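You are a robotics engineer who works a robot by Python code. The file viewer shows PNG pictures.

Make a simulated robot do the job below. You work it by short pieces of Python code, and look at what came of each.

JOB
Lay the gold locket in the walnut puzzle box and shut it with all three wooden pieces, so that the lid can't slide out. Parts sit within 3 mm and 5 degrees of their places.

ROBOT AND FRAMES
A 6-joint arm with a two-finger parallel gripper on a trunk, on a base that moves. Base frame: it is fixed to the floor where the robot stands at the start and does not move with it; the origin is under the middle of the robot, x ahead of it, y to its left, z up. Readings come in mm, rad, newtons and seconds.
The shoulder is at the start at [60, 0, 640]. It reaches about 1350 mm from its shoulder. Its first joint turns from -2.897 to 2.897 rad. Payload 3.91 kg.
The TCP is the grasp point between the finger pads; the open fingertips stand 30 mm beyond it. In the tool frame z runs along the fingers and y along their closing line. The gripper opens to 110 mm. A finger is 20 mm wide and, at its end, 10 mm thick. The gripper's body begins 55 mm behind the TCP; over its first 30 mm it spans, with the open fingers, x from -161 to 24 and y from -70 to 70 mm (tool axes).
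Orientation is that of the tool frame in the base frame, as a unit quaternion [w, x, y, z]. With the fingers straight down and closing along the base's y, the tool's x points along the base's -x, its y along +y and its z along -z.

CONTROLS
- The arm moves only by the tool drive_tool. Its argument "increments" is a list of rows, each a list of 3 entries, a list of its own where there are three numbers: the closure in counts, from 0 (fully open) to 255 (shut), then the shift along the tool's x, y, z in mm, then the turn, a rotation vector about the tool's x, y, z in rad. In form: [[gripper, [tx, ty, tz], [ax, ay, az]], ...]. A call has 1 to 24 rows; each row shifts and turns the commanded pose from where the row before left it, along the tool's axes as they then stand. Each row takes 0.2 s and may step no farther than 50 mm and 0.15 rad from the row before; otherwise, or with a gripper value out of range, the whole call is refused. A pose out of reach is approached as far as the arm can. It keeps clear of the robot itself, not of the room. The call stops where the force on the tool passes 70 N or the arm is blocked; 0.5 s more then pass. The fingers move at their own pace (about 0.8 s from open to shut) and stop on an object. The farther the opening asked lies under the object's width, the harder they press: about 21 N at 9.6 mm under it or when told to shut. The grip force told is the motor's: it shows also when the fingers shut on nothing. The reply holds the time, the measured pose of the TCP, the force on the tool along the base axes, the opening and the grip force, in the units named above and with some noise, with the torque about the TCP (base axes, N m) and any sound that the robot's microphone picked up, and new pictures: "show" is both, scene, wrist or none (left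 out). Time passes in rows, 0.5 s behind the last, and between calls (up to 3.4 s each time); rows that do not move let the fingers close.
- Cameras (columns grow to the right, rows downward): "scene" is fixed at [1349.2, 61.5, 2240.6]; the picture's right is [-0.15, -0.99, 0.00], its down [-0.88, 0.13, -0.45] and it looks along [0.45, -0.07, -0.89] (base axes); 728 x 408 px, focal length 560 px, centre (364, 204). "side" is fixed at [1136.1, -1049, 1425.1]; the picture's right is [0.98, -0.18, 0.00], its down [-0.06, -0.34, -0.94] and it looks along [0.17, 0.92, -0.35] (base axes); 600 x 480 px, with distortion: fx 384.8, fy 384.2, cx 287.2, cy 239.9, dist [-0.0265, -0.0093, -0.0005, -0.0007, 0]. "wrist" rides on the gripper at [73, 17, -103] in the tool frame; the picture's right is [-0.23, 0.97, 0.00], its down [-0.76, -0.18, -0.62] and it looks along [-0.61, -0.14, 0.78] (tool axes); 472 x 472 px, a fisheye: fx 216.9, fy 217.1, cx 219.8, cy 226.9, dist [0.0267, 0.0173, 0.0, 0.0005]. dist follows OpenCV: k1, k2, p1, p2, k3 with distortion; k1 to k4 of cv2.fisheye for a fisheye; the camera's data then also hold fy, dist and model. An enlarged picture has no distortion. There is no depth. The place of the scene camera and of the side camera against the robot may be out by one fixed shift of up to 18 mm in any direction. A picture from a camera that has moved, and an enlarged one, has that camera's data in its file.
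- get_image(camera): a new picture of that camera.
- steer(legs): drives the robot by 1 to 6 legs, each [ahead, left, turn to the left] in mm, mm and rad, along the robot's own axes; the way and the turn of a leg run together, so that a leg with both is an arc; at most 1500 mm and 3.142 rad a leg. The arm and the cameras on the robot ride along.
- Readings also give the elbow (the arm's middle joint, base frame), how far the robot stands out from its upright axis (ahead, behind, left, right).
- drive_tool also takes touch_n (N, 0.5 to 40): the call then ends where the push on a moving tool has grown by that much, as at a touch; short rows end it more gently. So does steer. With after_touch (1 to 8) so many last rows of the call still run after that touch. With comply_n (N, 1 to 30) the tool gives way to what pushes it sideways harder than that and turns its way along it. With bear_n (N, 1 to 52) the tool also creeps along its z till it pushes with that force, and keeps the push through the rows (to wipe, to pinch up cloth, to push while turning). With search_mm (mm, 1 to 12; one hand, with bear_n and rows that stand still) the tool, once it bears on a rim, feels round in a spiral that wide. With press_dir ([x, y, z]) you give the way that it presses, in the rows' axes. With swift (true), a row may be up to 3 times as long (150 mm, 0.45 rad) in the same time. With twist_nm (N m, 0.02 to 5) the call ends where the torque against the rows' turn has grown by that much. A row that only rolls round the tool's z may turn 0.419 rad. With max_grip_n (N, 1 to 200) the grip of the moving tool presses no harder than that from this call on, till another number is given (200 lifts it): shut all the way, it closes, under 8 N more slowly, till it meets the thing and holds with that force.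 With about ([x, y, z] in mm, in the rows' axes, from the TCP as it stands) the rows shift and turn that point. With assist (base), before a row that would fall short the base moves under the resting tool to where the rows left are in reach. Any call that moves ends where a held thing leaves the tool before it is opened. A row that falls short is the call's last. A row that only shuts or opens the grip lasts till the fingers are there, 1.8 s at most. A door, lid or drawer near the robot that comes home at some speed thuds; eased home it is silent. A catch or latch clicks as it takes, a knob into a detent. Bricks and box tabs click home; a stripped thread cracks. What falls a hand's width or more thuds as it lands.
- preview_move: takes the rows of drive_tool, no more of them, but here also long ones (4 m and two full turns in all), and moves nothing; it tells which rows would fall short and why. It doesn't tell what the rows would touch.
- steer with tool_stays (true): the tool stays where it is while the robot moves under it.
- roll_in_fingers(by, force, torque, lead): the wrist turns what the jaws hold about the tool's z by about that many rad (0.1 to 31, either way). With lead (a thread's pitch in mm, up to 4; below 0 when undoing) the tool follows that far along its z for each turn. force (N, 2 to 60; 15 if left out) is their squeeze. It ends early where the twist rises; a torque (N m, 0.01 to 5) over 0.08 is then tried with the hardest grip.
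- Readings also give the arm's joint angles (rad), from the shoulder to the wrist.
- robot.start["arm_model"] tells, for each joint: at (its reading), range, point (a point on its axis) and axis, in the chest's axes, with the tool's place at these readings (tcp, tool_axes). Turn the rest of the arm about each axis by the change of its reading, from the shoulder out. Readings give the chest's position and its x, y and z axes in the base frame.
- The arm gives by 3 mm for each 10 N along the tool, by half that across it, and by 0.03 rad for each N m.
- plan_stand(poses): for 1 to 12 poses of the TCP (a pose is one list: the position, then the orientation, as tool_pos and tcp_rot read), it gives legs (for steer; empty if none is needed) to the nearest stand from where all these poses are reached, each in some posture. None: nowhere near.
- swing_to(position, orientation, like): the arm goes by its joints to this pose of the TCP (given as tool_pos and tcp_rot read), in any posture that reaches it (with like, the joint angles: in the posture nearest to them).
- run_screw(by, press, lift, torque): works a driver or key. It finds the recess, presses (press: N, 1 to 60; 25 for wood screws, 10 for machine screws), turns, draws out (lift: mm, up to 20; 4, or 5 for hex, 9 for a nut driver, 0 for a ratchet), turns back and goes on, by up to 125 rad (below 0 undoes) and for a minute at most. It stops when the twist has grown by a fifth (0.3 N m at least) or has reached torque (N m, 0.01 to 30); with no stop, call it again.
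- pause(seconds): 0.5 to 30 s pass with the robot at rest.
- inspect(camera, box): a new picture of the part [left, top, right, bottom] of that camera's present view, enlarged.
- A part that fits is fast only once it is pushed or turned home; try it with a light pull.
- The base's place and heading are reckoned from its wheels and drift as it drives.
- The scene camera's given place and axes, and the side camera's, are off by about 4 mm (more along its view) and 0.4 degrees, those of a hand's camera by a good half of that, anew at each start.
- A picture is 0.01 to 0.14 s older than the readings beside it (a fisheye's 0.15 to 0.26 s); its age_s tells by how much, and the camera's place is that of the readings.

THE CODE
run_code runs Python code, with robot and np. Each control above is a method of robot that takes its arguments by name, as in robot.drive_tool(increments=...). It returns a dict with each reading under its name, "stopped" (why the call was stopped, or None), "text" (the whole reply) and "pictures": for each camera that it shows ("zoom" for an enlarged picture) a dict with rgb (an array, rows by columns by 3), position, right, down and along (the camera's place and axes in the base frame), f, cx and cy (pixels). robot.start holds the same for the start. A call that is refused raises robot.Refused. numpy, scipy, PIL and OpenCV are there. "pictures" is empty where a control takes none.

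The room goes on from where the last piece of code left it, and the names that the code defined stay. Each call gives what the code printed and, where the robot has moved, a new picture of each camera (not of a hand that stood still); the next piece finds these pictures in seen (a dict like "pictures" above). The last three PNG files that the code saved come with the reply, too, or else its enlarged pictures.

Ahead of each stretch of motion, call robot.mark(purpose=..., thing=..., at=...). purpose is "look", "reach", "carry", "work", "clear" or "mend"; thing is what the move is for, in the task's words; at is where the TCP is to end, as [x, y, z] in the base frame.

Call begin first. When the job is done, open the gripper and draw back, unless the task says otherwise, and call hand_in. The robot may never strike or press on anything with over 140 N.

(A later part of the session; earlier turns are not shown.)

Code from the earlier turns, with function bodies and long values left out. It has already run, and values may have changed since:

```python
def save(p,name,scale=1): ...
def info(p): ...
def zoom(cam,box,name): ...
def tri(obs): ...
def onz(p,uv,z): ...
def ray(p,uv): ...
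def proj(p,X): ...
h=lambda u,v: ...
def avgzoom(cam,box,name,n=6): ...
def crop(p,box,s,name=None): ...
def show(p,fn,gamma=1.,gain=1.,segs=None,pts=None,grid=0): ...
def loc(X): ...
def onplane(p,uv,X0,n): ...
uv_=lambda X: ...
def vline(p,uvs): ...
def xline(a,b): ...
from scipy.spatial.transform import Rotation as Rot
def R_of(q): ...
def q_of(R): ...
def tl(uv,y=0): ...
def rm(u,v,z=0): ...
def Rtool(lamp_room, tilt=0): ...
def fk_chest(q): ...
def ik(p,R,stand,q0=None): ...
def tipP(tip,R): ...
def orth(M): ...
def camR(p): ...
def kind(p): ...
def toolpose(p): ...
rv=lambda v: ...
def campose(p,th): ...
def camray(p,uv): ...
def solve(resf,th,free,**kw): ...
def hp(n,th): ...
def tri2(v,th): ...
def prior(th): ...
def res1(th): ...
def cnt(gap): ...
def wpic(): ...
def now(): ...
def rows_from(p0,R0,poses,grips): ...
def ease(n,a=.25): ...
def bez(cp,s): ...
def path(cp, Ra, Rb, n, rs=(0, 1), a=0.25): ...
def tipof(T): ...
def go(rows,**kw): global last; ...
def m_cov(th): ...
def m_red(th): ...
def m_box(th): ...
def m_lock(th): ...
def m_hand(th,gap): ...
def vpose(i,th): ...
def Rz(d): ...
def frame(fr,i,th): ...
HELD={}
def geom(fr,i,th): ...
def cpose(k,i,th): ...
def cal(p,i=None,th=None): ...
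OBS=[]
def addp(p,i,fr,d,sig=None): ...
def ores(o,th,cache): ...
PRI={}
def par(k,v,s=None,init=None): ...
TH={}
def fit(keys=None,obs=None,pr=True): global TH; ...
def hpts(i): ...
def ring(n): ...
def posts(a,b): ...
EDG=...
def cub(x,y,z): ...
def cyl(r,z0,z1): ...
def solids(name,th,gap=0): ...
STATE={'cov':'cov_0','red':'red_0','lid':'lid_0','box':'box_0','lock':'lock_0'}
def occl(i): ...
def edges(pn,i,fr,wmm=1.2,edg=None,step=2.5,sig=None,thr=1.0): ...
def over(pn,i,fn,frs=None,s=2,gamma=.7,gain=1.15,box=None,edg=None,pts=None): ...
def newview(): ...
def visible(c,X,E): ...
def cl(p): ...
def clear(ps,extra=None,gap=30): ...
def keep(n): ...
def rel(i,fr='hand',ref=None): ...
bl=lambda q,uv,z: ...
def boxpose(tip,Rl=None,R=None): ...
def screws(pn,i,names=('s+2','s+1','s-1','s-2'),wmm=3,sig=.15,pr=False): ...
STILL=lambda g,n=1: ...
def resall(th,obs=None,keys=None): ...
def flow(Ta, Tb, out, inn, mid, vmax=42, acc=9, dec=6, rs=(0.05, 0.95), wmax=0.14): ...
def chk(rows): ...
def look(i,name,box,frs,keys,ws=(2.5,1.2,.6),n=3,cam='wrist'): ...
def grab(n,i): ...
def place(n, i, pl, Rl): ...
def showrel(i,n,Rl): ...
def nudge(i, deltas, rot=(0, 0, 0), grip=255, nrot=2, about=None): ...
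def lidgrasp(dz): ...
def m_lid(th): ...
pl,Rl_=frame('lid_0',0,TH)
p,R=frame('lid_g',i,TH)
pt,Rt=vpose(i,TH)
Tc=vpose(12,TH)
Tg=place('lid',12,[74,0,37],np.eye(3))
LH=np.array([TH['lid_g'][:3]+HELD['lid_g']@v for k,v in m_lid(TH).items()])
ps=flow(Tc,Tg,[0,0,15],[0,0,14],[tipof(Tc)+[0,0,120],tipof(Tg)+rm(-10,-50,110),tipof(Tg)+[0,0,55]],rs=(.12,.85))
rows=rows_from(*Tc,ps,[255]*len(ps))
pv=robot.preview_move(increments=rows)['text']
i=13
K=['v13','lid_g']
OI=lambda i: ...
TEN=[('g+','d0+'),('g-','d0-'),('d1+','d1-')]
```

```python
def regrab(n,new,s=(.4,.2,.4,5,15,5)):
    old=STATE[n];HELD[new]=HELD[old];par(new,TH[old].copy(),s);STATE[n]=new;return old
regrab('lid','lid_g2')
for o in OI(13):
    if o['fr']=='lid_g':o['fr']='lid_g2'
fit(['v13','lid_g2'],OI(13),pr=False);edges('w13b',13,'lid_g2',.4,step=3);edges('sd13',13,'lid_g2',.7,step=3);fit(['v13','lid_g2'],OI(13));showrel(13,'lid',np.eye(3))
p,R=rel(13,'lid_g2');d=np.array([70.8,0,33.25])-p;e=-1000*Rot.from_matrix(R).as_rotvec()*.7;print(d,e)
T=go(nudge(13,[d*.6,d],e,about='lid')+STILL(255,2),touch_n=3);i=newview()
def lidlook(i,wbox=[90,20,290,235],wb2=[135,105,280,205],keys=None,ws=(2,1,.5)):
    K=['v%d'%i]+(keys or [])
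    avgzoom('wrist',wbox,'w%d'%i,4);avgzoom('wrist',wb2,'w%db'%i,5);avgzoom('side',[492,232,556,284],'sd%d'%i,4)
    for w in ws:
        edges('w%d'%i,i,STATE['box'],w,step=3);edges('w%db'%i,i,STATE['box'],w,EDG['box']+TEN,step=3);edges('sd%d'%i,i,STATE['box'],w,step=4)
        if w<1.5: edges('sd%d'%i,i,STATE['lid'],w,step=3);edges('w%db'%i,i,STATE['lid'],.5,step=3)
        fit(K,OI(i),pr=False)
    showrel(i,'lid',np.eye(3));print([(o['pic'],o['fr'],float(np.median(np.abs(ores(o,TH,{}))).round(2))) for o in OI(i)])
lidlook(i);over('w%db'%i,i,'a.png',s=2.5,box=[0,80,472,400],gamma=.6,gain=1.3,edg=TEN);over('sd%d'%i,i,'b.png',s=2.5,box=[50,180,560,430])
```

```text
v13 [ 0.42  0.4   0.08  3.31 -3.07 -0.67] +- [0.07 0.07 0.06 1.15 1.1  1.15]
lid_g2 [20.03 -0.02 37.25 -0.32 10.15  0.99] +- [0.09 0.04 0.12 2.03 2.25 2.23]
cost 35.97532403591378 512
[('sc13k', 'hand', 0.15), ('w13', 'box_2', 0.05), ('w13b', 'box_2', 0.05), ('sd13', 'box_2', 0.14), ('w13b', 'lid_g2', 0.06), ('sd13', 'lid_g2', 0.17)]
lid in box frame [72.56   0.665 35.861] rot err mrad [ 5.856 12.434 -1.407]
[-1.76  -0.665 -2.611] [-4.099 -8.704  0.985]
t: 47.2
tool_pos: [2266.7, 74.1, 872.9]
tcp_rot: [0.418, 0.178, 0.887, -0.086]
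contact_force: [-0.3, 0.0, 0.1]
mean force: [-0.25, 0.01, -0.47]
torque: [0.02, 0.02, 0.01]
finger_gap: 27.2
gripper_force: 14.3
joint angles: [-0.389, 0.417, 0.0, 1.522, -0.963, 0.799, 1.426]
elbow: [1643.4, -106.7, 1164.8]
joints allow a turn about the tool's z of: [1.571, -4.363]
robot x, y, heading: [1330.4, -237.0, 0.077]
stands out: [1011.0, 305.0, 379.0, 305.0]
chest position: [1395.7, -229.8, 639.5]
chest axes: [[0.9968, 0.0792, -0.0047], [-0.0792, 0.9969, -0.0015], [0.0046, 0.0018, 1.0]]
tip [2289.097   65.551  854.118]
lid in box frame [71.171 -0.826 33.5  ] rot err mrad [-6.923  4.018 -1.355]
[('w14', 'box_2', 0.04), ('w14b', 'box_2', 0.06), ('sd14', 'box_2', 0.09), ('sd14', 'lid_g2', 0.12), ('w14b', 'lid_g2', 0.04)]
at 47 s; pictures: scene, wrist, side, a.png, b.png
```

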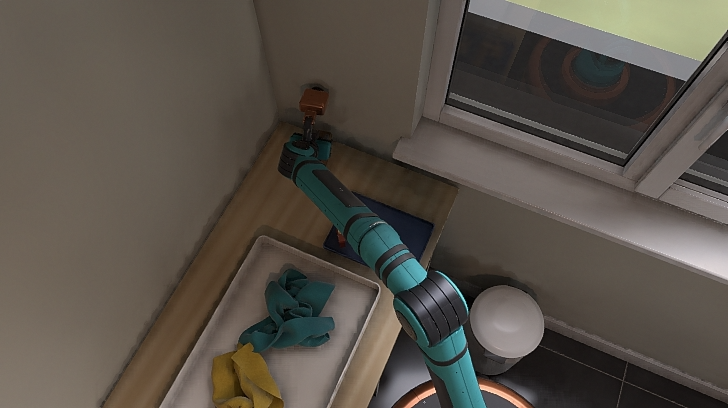

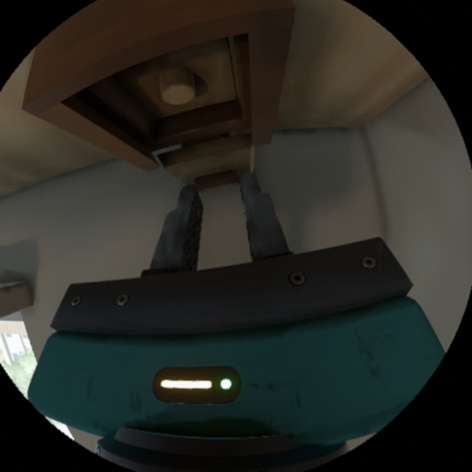

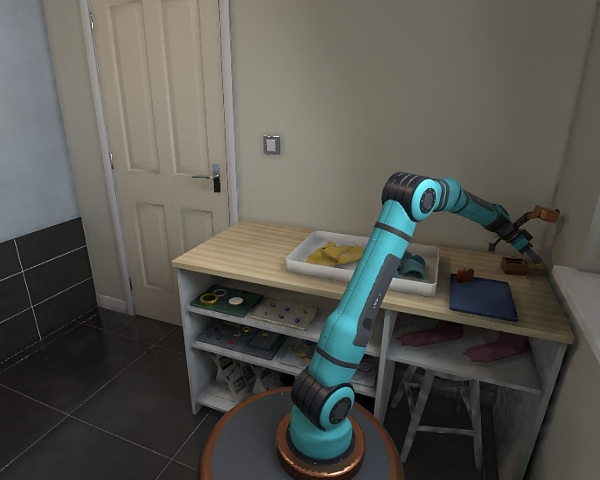

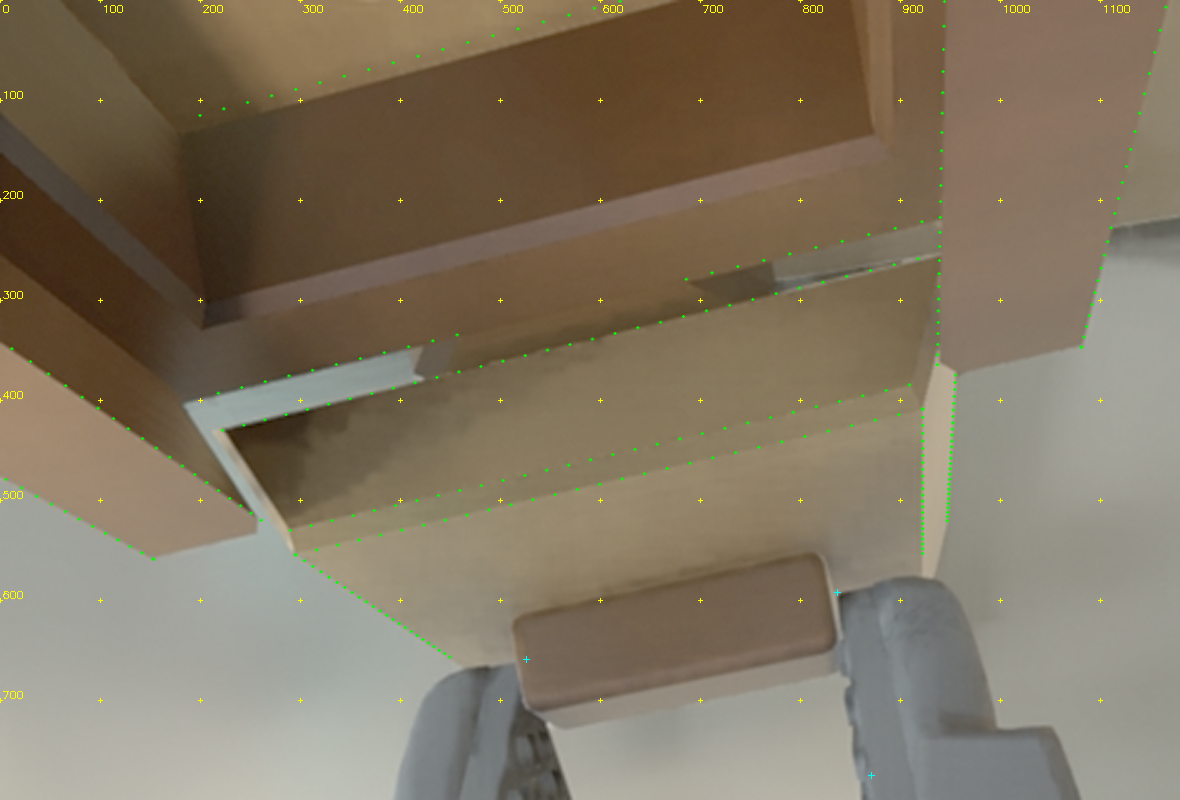

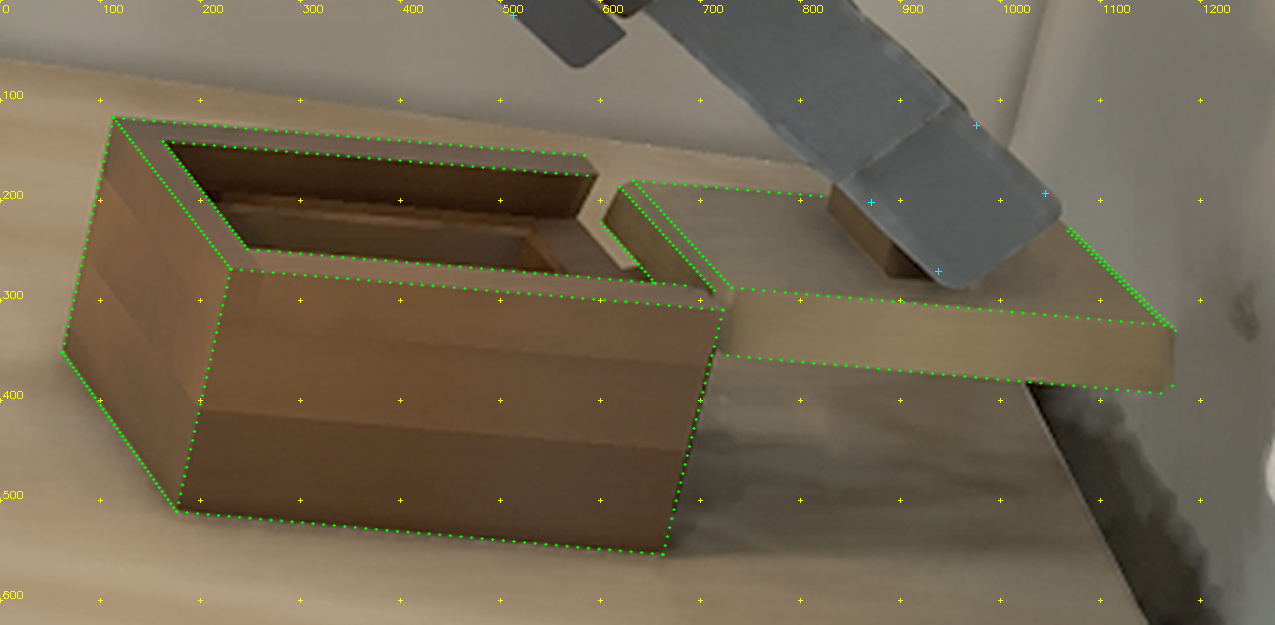

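```python
robot.mark(purpose='work',thing='sliding lid (wooden piece)',at=[float(x) for x in place('lid',14,[2.5,0,33.2],np.eye(3))[0]])
T=go(nudge(14,[[-x,.6,-.25] for x in(.8,2,3.3,4.8,6.5,8.5,10.5,12)],about='lid')+STILL(255,2),touch_n=3);i=newview()
def newbox(s=(2,2,2,1.5)):
    old=STATE['box'];new='box_%d'%(int(old[4:])+1);par(new,TH[old].copy(),s);STATE['box']=new;return old,new
def boxmoved(old,new):
    p,R=frame(old,0,TH);q,_=frame(new,0,TH);print('box moved',R.T@(q-p),TH[new][3]-TH[old][3])
STATE.pop('cov');old,new=newbox()
lidlook(i,[90,30,290,235],keys=[new]);boxmoved(old,new)
over('w%db'%i,i,'a.png',s=2.5,box=[0,80,472,400],gamma=.6,gain=1.3,edg=TEN);over('sd%d'%i,i,'b.png',s=2.5,box=[50,180,560,430])
```

```text
t: 49.5
tool_pos: [2256.6, 77.4, 874.0]
tcp_rot: [0.418, 0.177, 0.887, -0.085]
contact_force: [-0.7, 0.0, -0.8]
mean force: [0.11, 0.03, -0.4]
torque: [0.01, 0.03, 0.02]
finger_gap: 27.2
gripper_force: 13.7
joint angles: [-0.398, 0.403, 0.0, 1.543, -0.97, 0.803, 1.442]
elbow: [1637.6, -104.8, 1171.2]
joints allow a turn about the tool's z of: [1.571, -4.363]
robot x, y, heading: [1330.4, -237.0, 0.077]
stands out: [1000.0, 305.0, 383.0, 305.0]
chest position: [1395.6, -229.8, 639.5]
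chest axes: [[0.9968, 0.0792, -0.0047], [-0.0792, 0.9969, -0.0015], [0.0045, 0.0019, 1.0]]
tip [2277.296   68.7    854.343]
lid in box frame [60.859  0.477 33.615] rot err mrad [-6.523  2.52  20.508]
[('w15', 'box_3', 0.05), ('w15b', 'box_3', 0.06), ('sd15', 'box_3', 0.11), ('sd15', 'lid_g2', 0.13), ('w15b', 'lid_g2', 0.04)]
box moved [-0.688 -0.511 -0.063] -1.2257574180842425
at 49 s; pictures: scene, wrist, side, a.png, b.png
```

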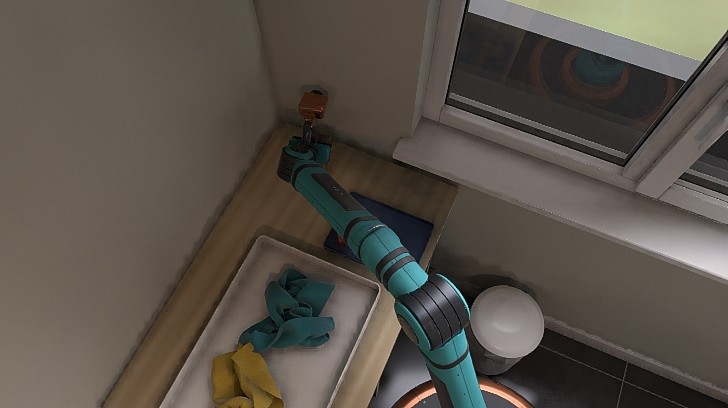

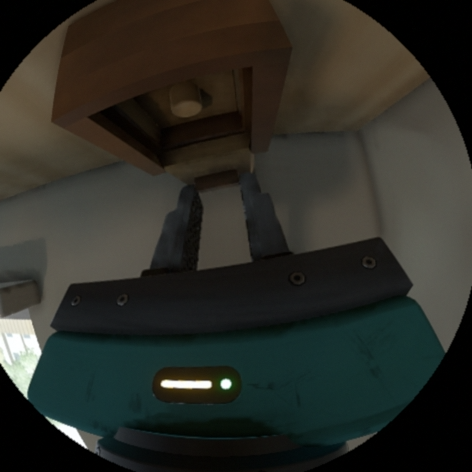

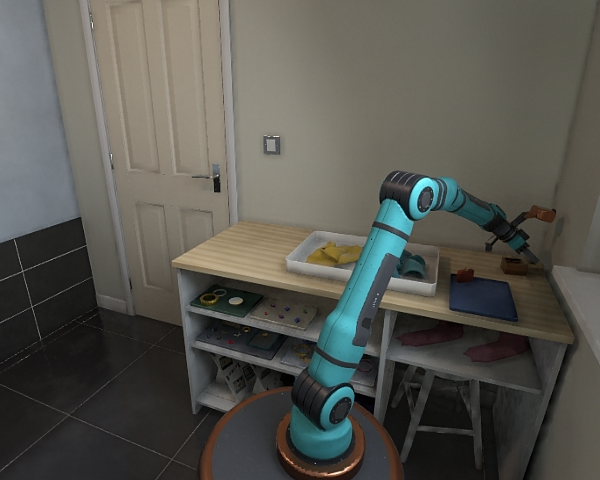

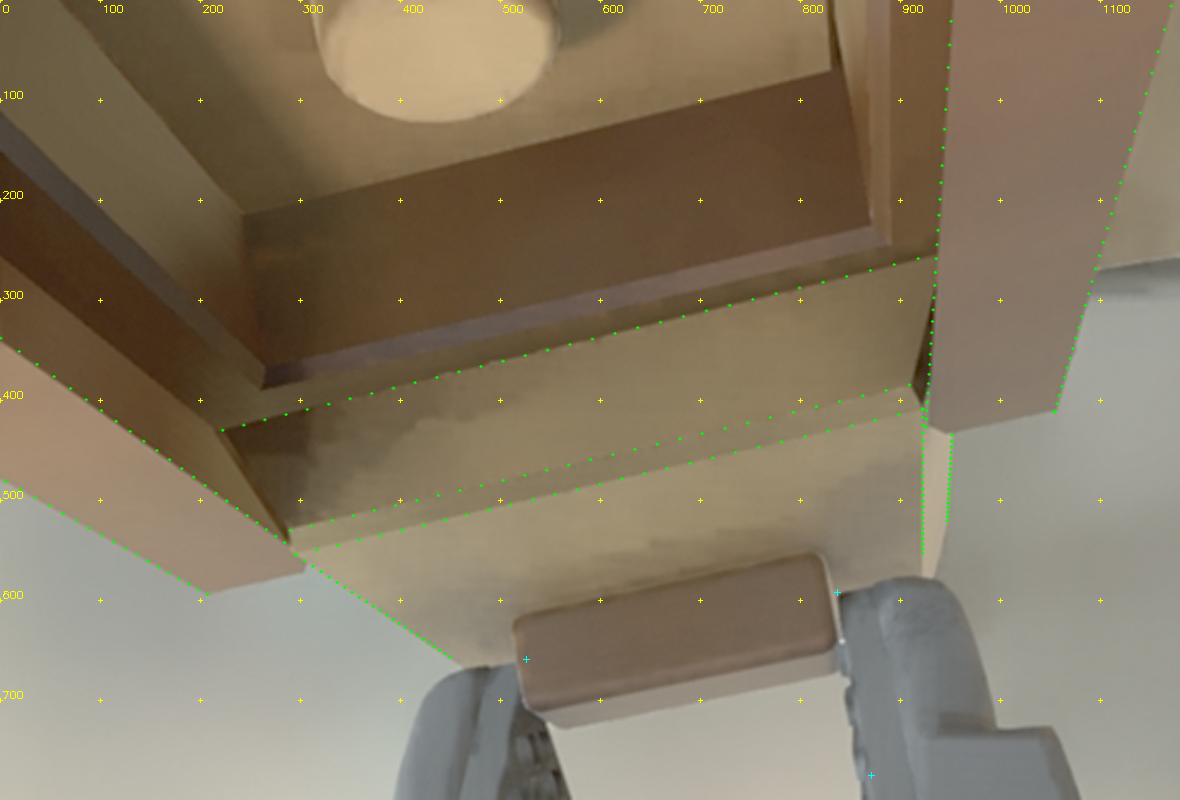

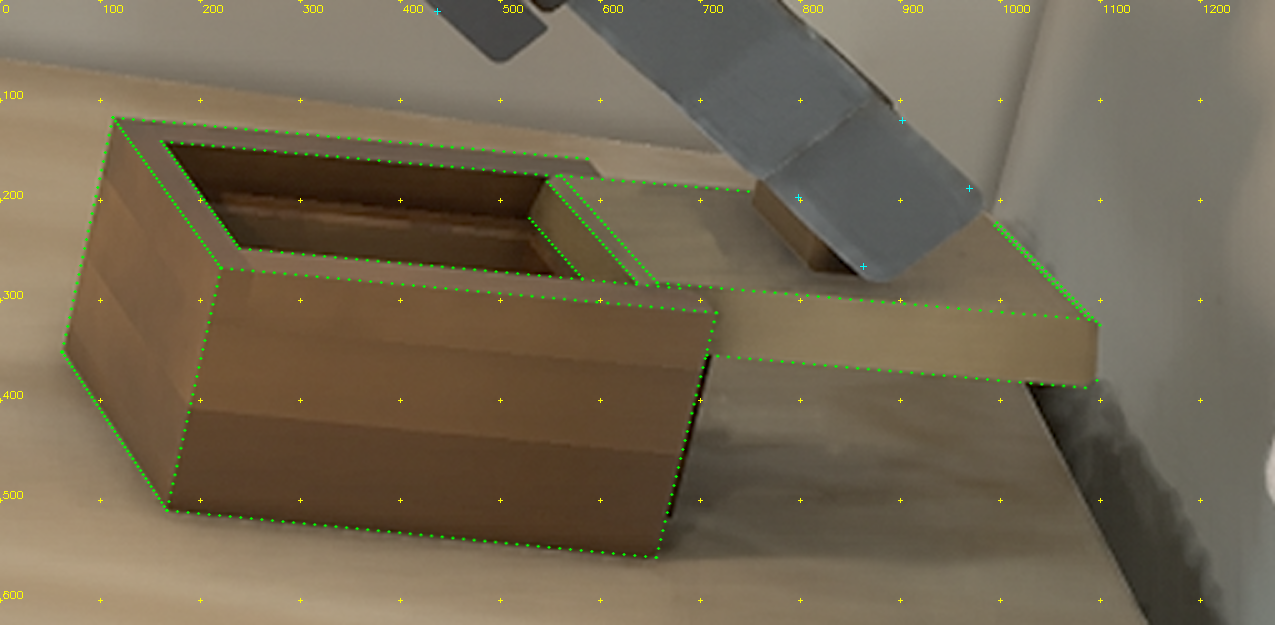

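```python
T=go(nudge(15,[[-x,-.3,-.4] for x in(.8,2,4,6.5,9.5,12.5,15.5,18,20)],(1,0,-16),about='lid')+STILL(255,2),touch_n=3);i=newview()
old,new=newbox()
lidlook(i,[90,30,300,235],keys=[new],ws=(3,2,1,.5));boxmoved(old,new)
over('w%d'%i,i,'a.png',s=2,gamma=.6,gain=1.3);over('sd%d'%i,i,'b.png',s=2.5,box=[50,180,560,430])
```

```text
t: 51.5
tool_pos: [2243.3, 82.6, 874.0]
tcp_rot: [0.417, 0.181, 0.886, -0.088]
contact_force: [-0.1, 0.4, -0.3]
torque: [-0.01, 0.0, -0.01]
finger_gap: 27.2
gripper_force: 14.3
joint angles: [-0.412, 0.394, 0.0, 1.559, -0.976, 0.817, 1.461]
elbow: [1629.7, -107.5, 1170.4]
joints allow a turn about the tool's z of: [1.396, -4.363]
robot x, y, heading: [1330.4, -237.0, 0.077]
stands out: [990.0, 305.0, 390.0, 305.0]
chest position: [1395.6, -229.8, 639.5]
chest axes: [[0.9968, 0.0792, -0.0046], [-0.0793, 0.9969, -0.0015], [0.0045, 0.0019, 1.0]]
stopped in row 8: the force on the tool changed by as much as was asked; the commanded pose now lies on the row's line, as far along as the tool got
tip [2266.3     73.251  854.876]
lid in box frame [47.316  0.168 33.383] rot err mrad [-6.195  0.396 10.458]
[('w16', 'box_4', 0.03), ('w16b', 'box_4', 0.04), ('sd16', 'box_4', 0.13), ('sd16', 'lid_g2', 0.23), ('w16b', 'lid_g2', 0.05)]
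box moved [ 0.366 -0.05   0.044] -0.1092247521472629
at 52 s; pictures: scene, wrist, side, a.png, b.png
```

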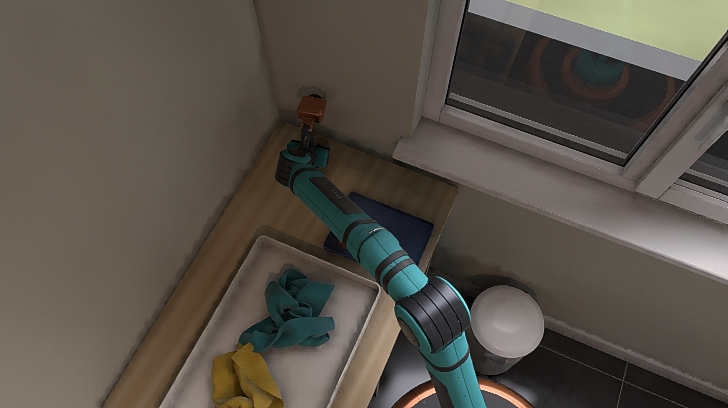

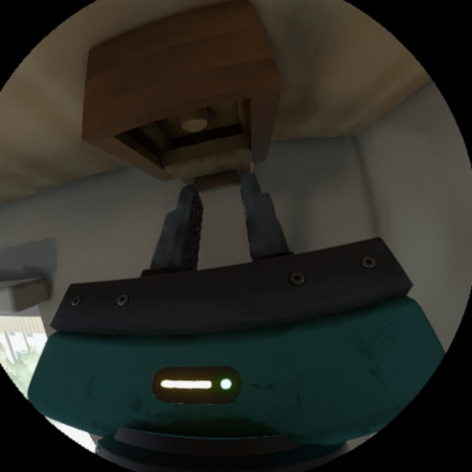

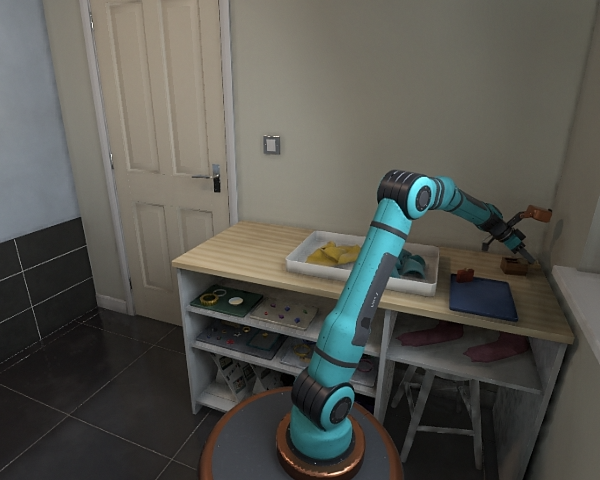

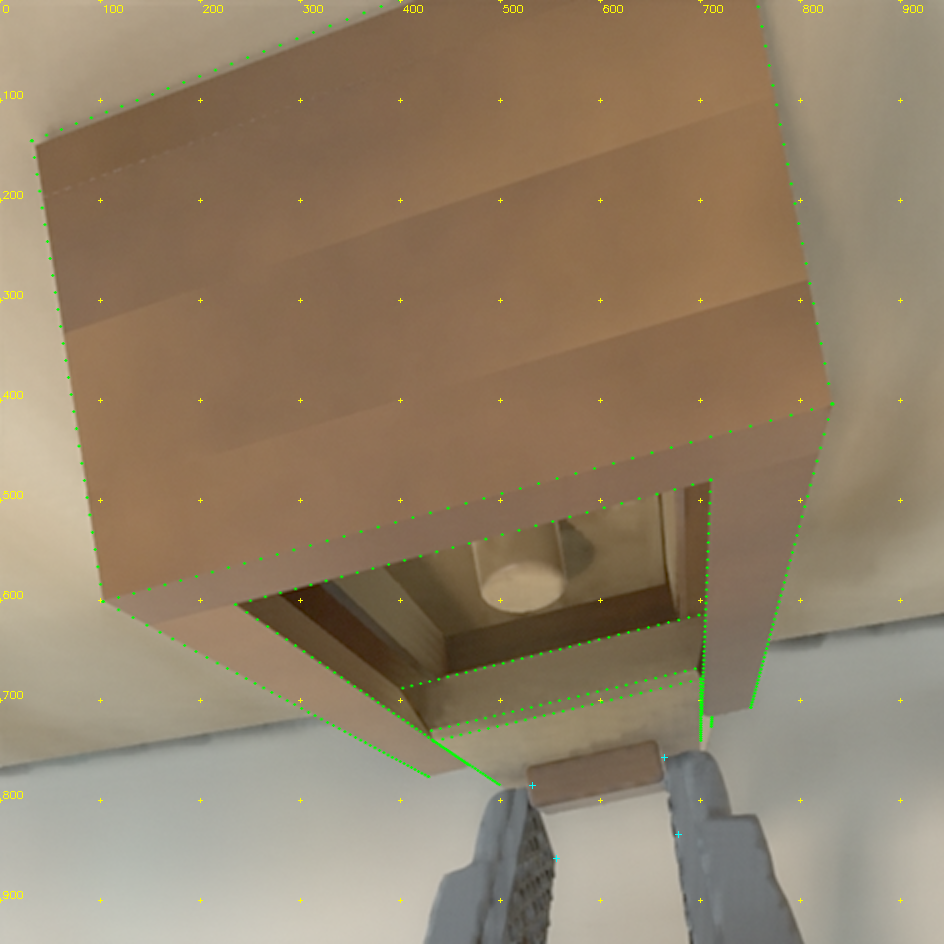

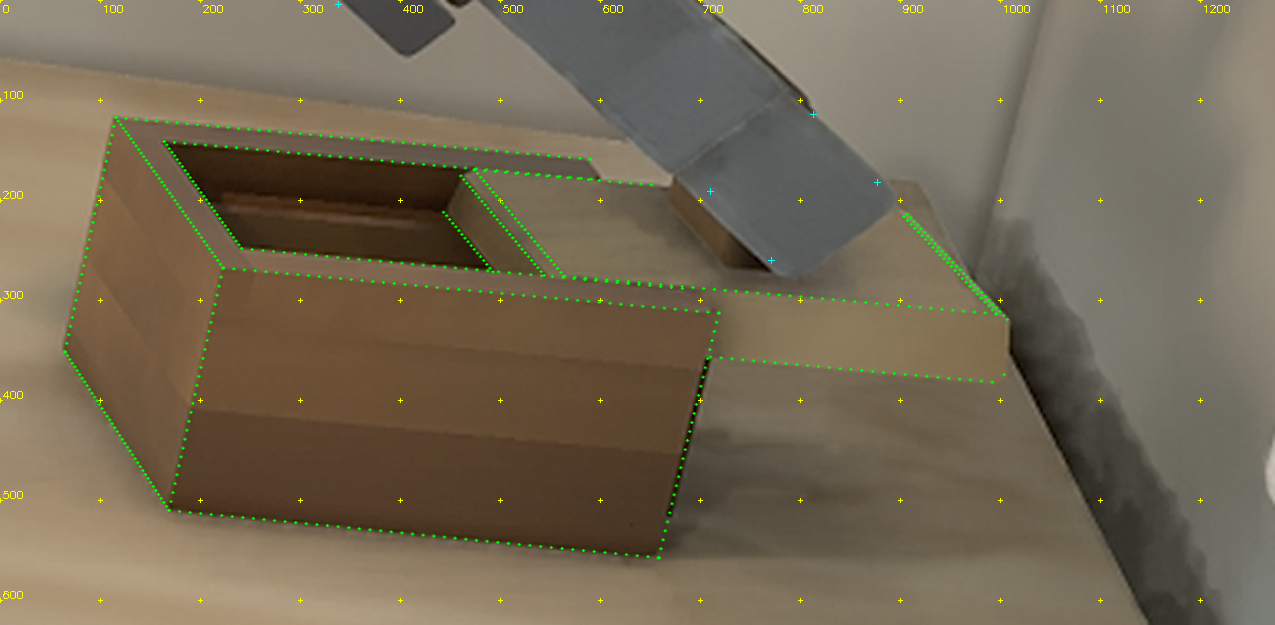

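```python
T=go(nudge(16,[[-x,-.1,0] for x in(1,3,5.5,8.5,11.5,14.5,17.5,20,22)],(1,0,-6),about='lid')+STILL(255,2),touch_n=6);i=newview()
old,new=newbox()
lidlook(i,[90,20,300,235],keys=[new],ws=(3,2,1,.5));boxmoved(old,new)
over('w%d'%i,i,'a.png',s=2,gamma=.6,gain=1.3);over('sd%d'%i,i,'b.png',s=2.5,box=[20,130,530,430])
```

```text
t: 53.9
tool_pos: [2226.1, 92.6, 873.7]
tcp_rot: [0.418, 0.186, 0.885, -0.088]
contact_force: [1.2, -0.9, 2.5]
mean force: [0.73, -0.76, 2.01]
torque: [-0.09, -0.06, -0.01]
finger_gap: 27.2
gripper_force: 14.2
joint angles: [-0.435, 0.375, 0.0, 1.59, -0.991, 0.833, 1.503]
elbow: [1622.6, -101.9, 1174.4]
joints allow a turn about the tool's z of: [1.396, -4.363]
robot x, y, heading: [1330.4, -237.0, 0.077]
stands out: [971.0, 305.0, 401.0, 305.0]
chest position: [1395.4, -229.9, 639.5]
chest axes: [[0.9969, 0.0791, -0.0043], [-0.0791, 0.9969, -0.0014], [0.0042, 0.0018, 1.0]]
tip [2247.072   83.452  853.972]
lid in box frame [28.554  0.166 33.155] rot err mrad [-4.427 -3.274 -0.096]
[('w17', 'box_5', 0.07), ('w17b', 'box_5', 0.05), ('sd17', 'box_5', 0.13), ('sd17', 'lid_g2', 0.31), ('w17b', 'lid_g2', 0.2)]
box moved [-1.195  0.535 -0.044] 0.224714244417612
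at 54 s; pictures: scene, wrist, side, a.png, b.png
```

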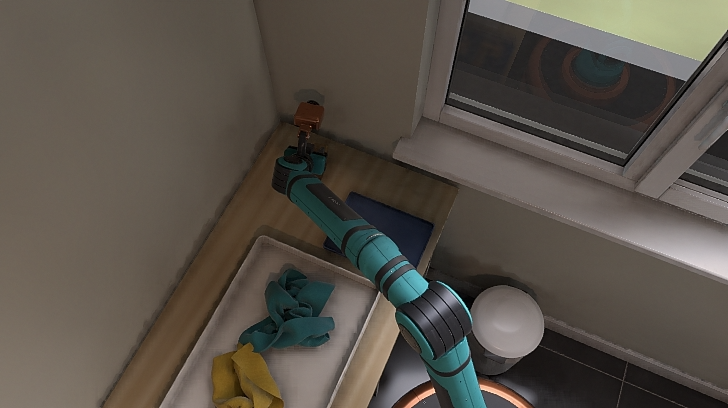

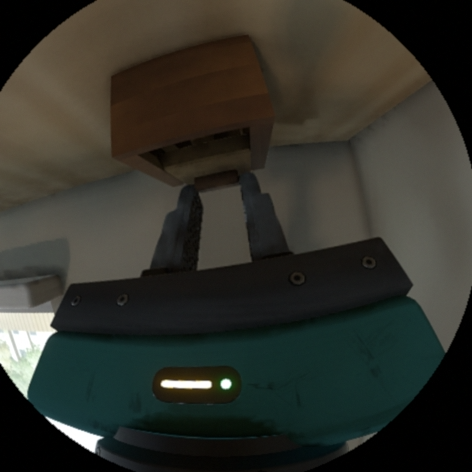

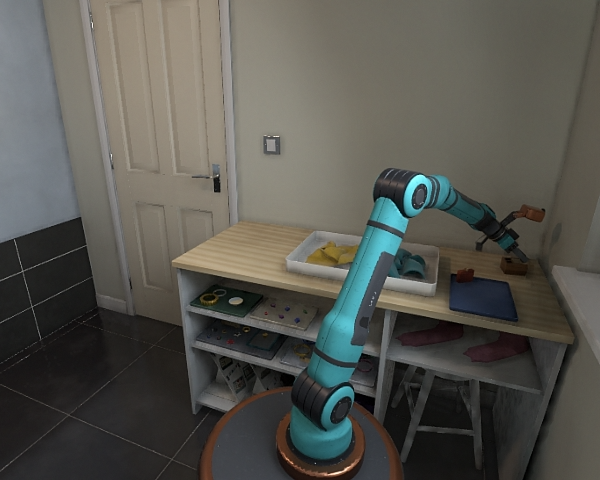

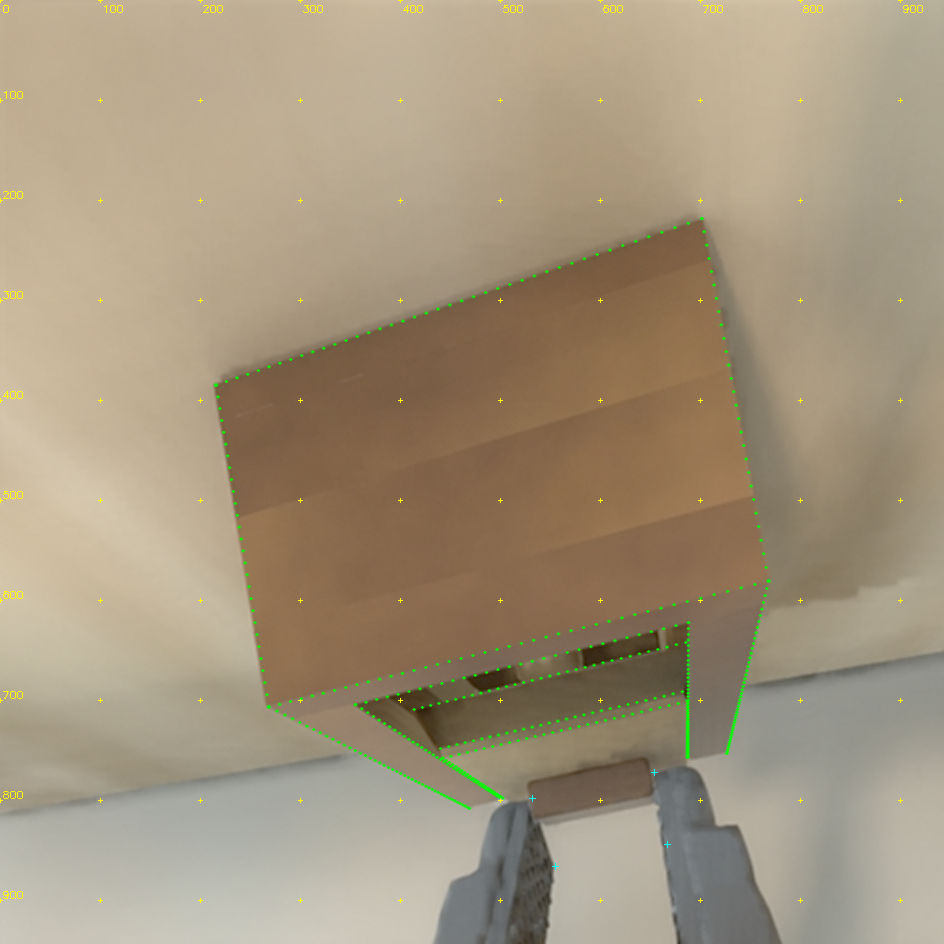

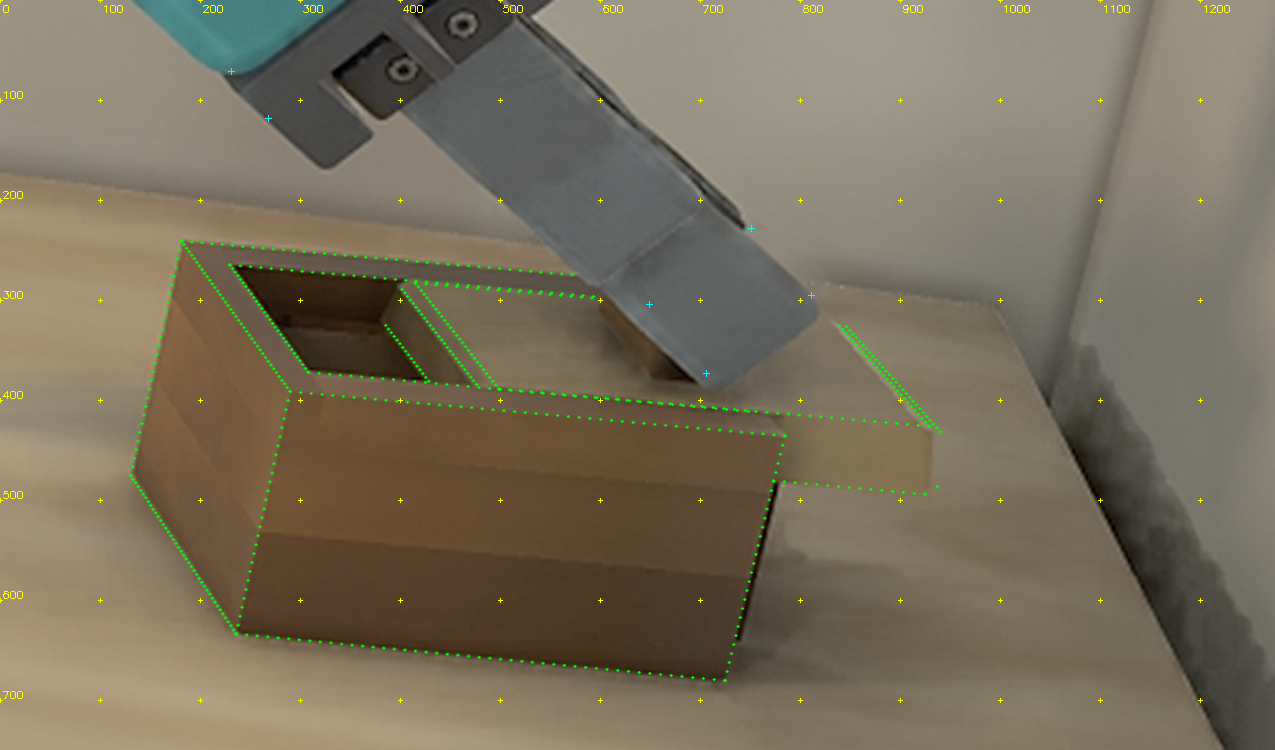

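```python
T=go(nudge(17,[[-x,-.15,.3] for x in(1,3,5.5,8.5,11.5,14.5,17.5,20,22,23.7,25,26)],about='lid')+STILL(255,3),touch_n=7);i=newview()
old,new=newbox()
lidlook(i,[110,40,300,235],keys=[new],ws=(3,2,1,.5));boxmoved(old,new)
over('w%d'%i,i,'a.png',s=2,gamma=.6,gain=1.3,frs=[]);over('sd%d'%i,i,'b.png',s=3,box=[20,160,420,430]);over('sd%d'%i,i,'c.png',s=3,box=[20,160,420,430],frs=[])
```

```text
t: 57.1
tool_pos: [2201.7, 101.6, 872.9]
tcp_rot: [0.417, 0.186, 0.885, -0.089]
contact_force: [-1.1, 0.5, 0.0]
mean force: [0.23, -0.1, -0.5]
torque: [0.0, -0.03, -0.01]
finger_gap: 27.2
gripper_force: 13.7
joint angles: [-0.461, 0.351, 0.0, 1.625, -1.0, 0.846, 1.531]
elbow: [1606.6, -103.1, 1184.6]
joints allow a turn about the tool's z of: [1.396, -4.538]
robot x, y, heading: [1330.4, -237.0, 0.077]
stands out: [949.0, 305.0, 412.0, 305.0]
chest position: [1395.4, -229.7, 639.5]
chest axes: [[0.9968, 0.0792, -0.0043], [-0.0792, 0.9969, -0.0016], [0.0042, 0.0019, 1.0]]
tip [2223.405   92.994  852.918]
lid in box frame [ 2.232  0.035 33.319] rot err mrad [-4.328  4.596  2.981]
[('w18', 'box_6', 0.08), ('w18b', 'box_6', 0.07), ('sd18', 'box_6', 0.1), ('sd18', 'lid_g2', 0.22), ('w18b', 'lid_g2', 0.07)]
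box moved [0.243 0.162 0.018] -0.18503724053685033
at 57 s; pictures: scene, wrist, side, a.png, b.png, c.png
```

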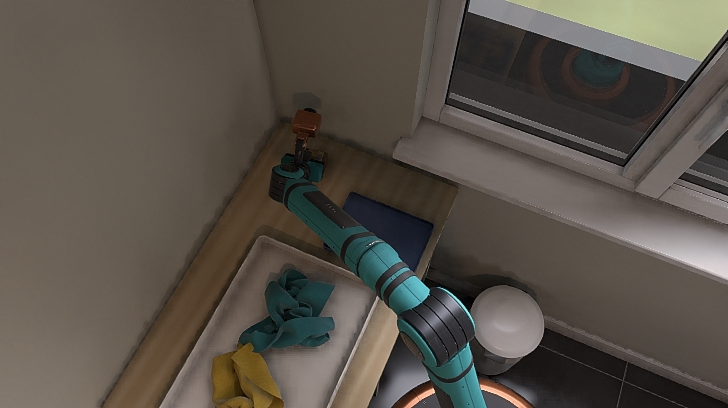

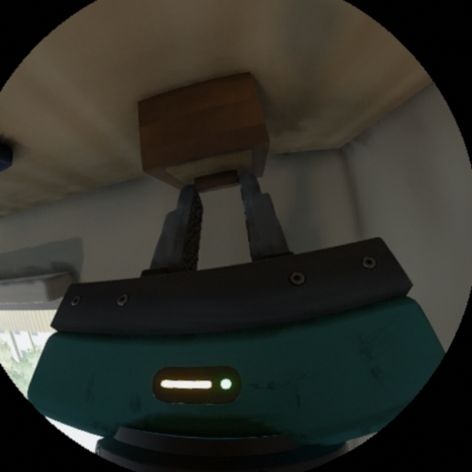

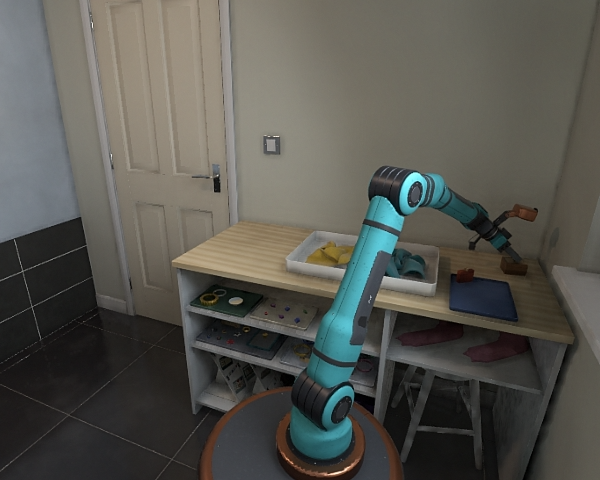

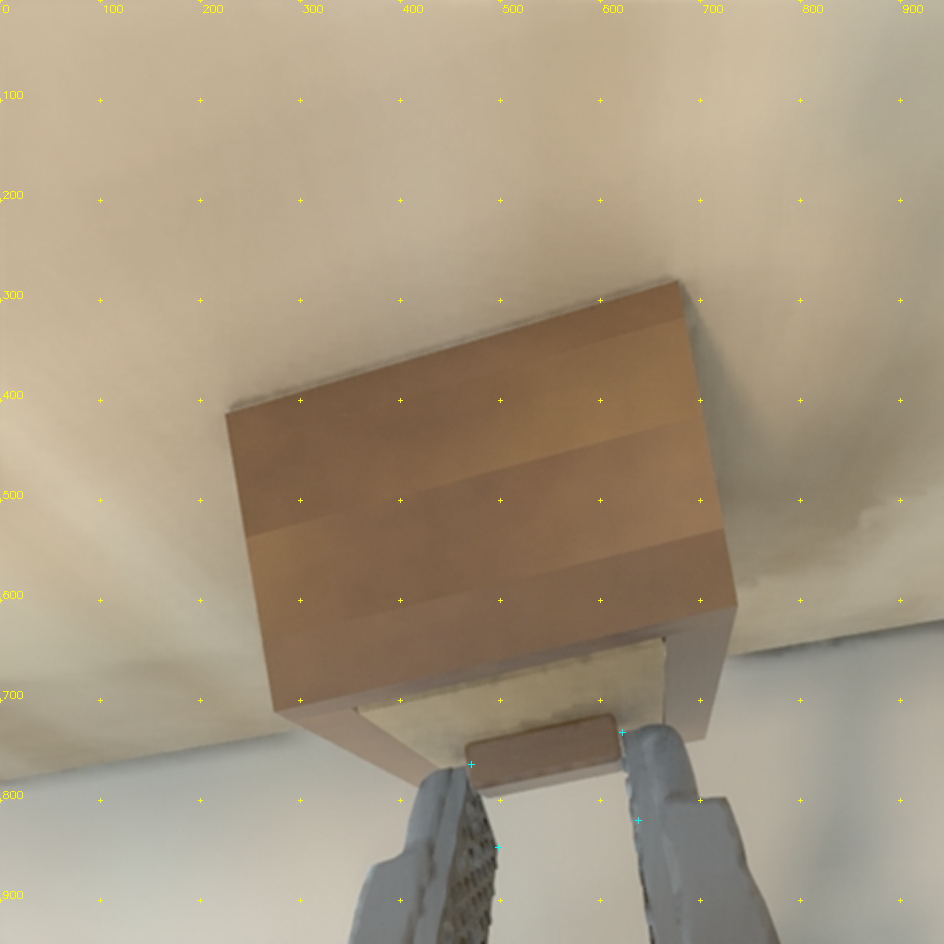

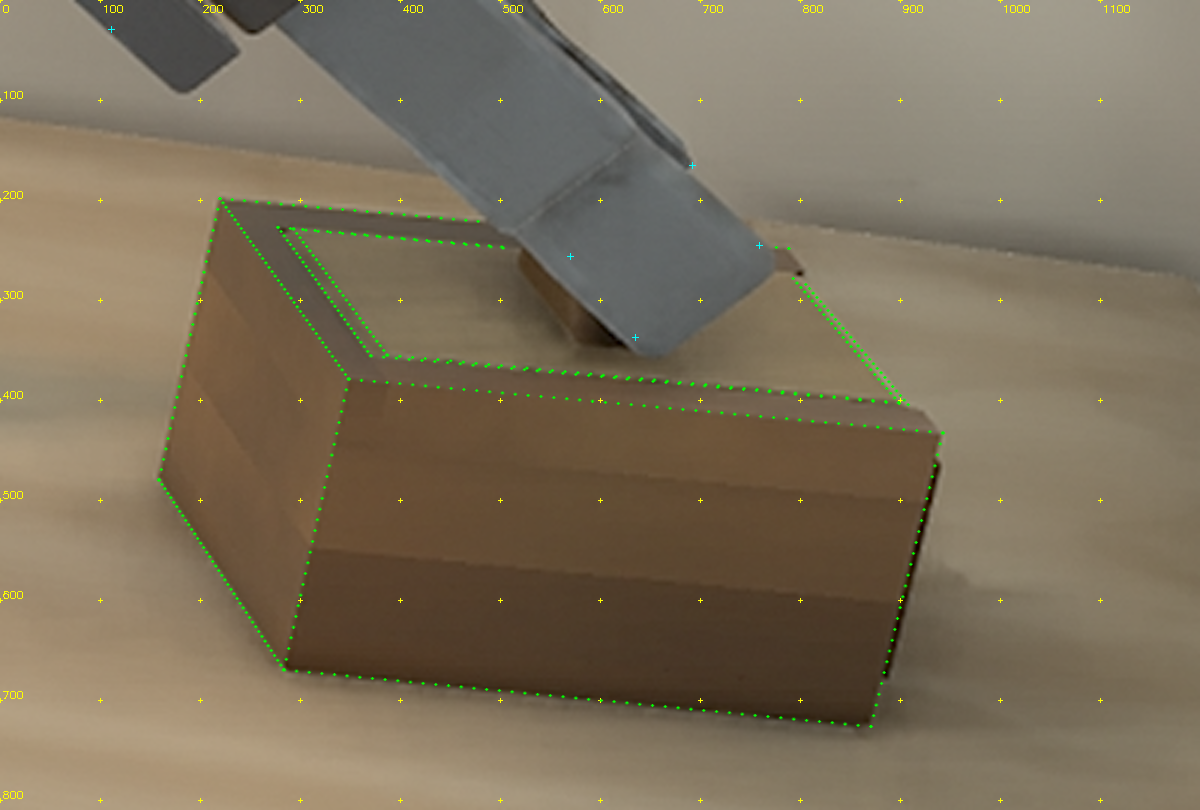

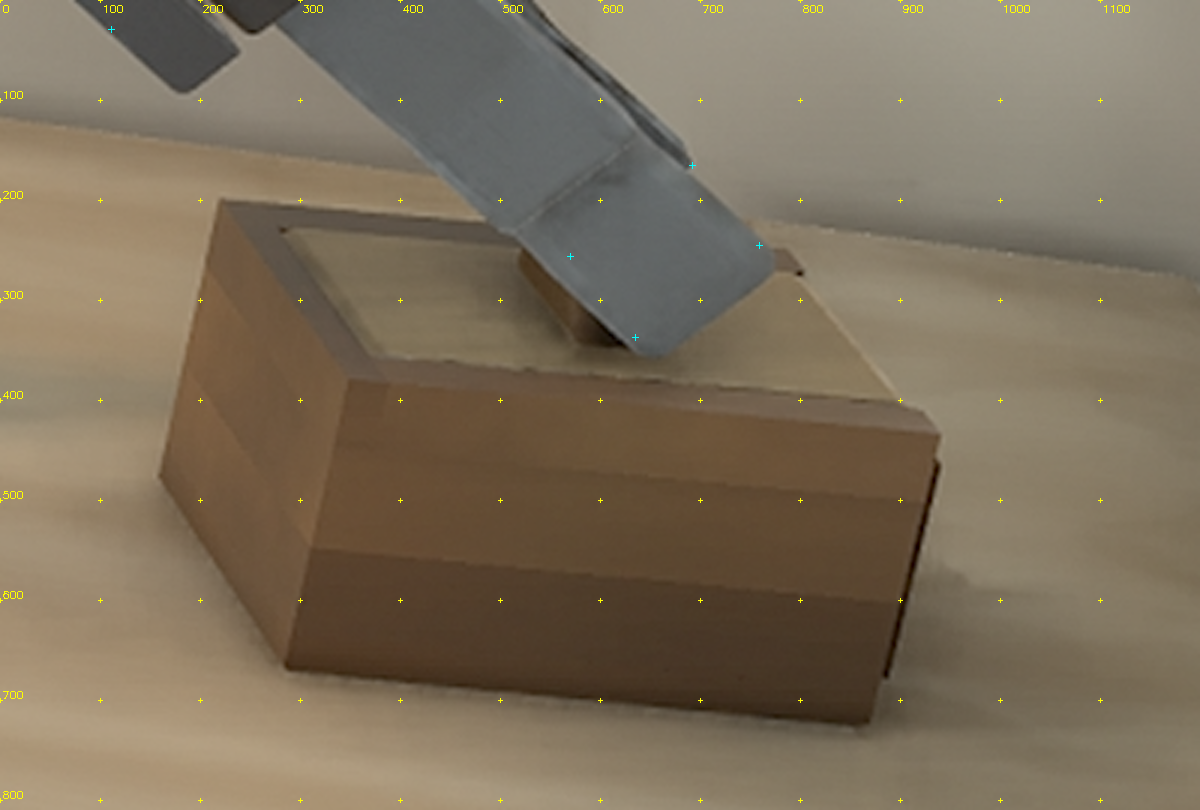

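```python
avgzoom('scene',[305,142,340,175],'sc18',6);over('sc18',18,'a.png',s=4,box=[280,60,480,260],gamma=.6,gain=1.5,frs=[]);over('sc18',18,'b.png',s=4,box=[280,60,480,260],gamma=.6,gain=1.5)
avgzoom('wrist',[150,130,275,195],'w18c',6);over('w18c',18,'c.png',s=2.5,box=[0,120,472,360],gamma=.6,gain=1.4,frs=[])
```

```text
at 57 s; pictures: a.png, b.png, c.png
```

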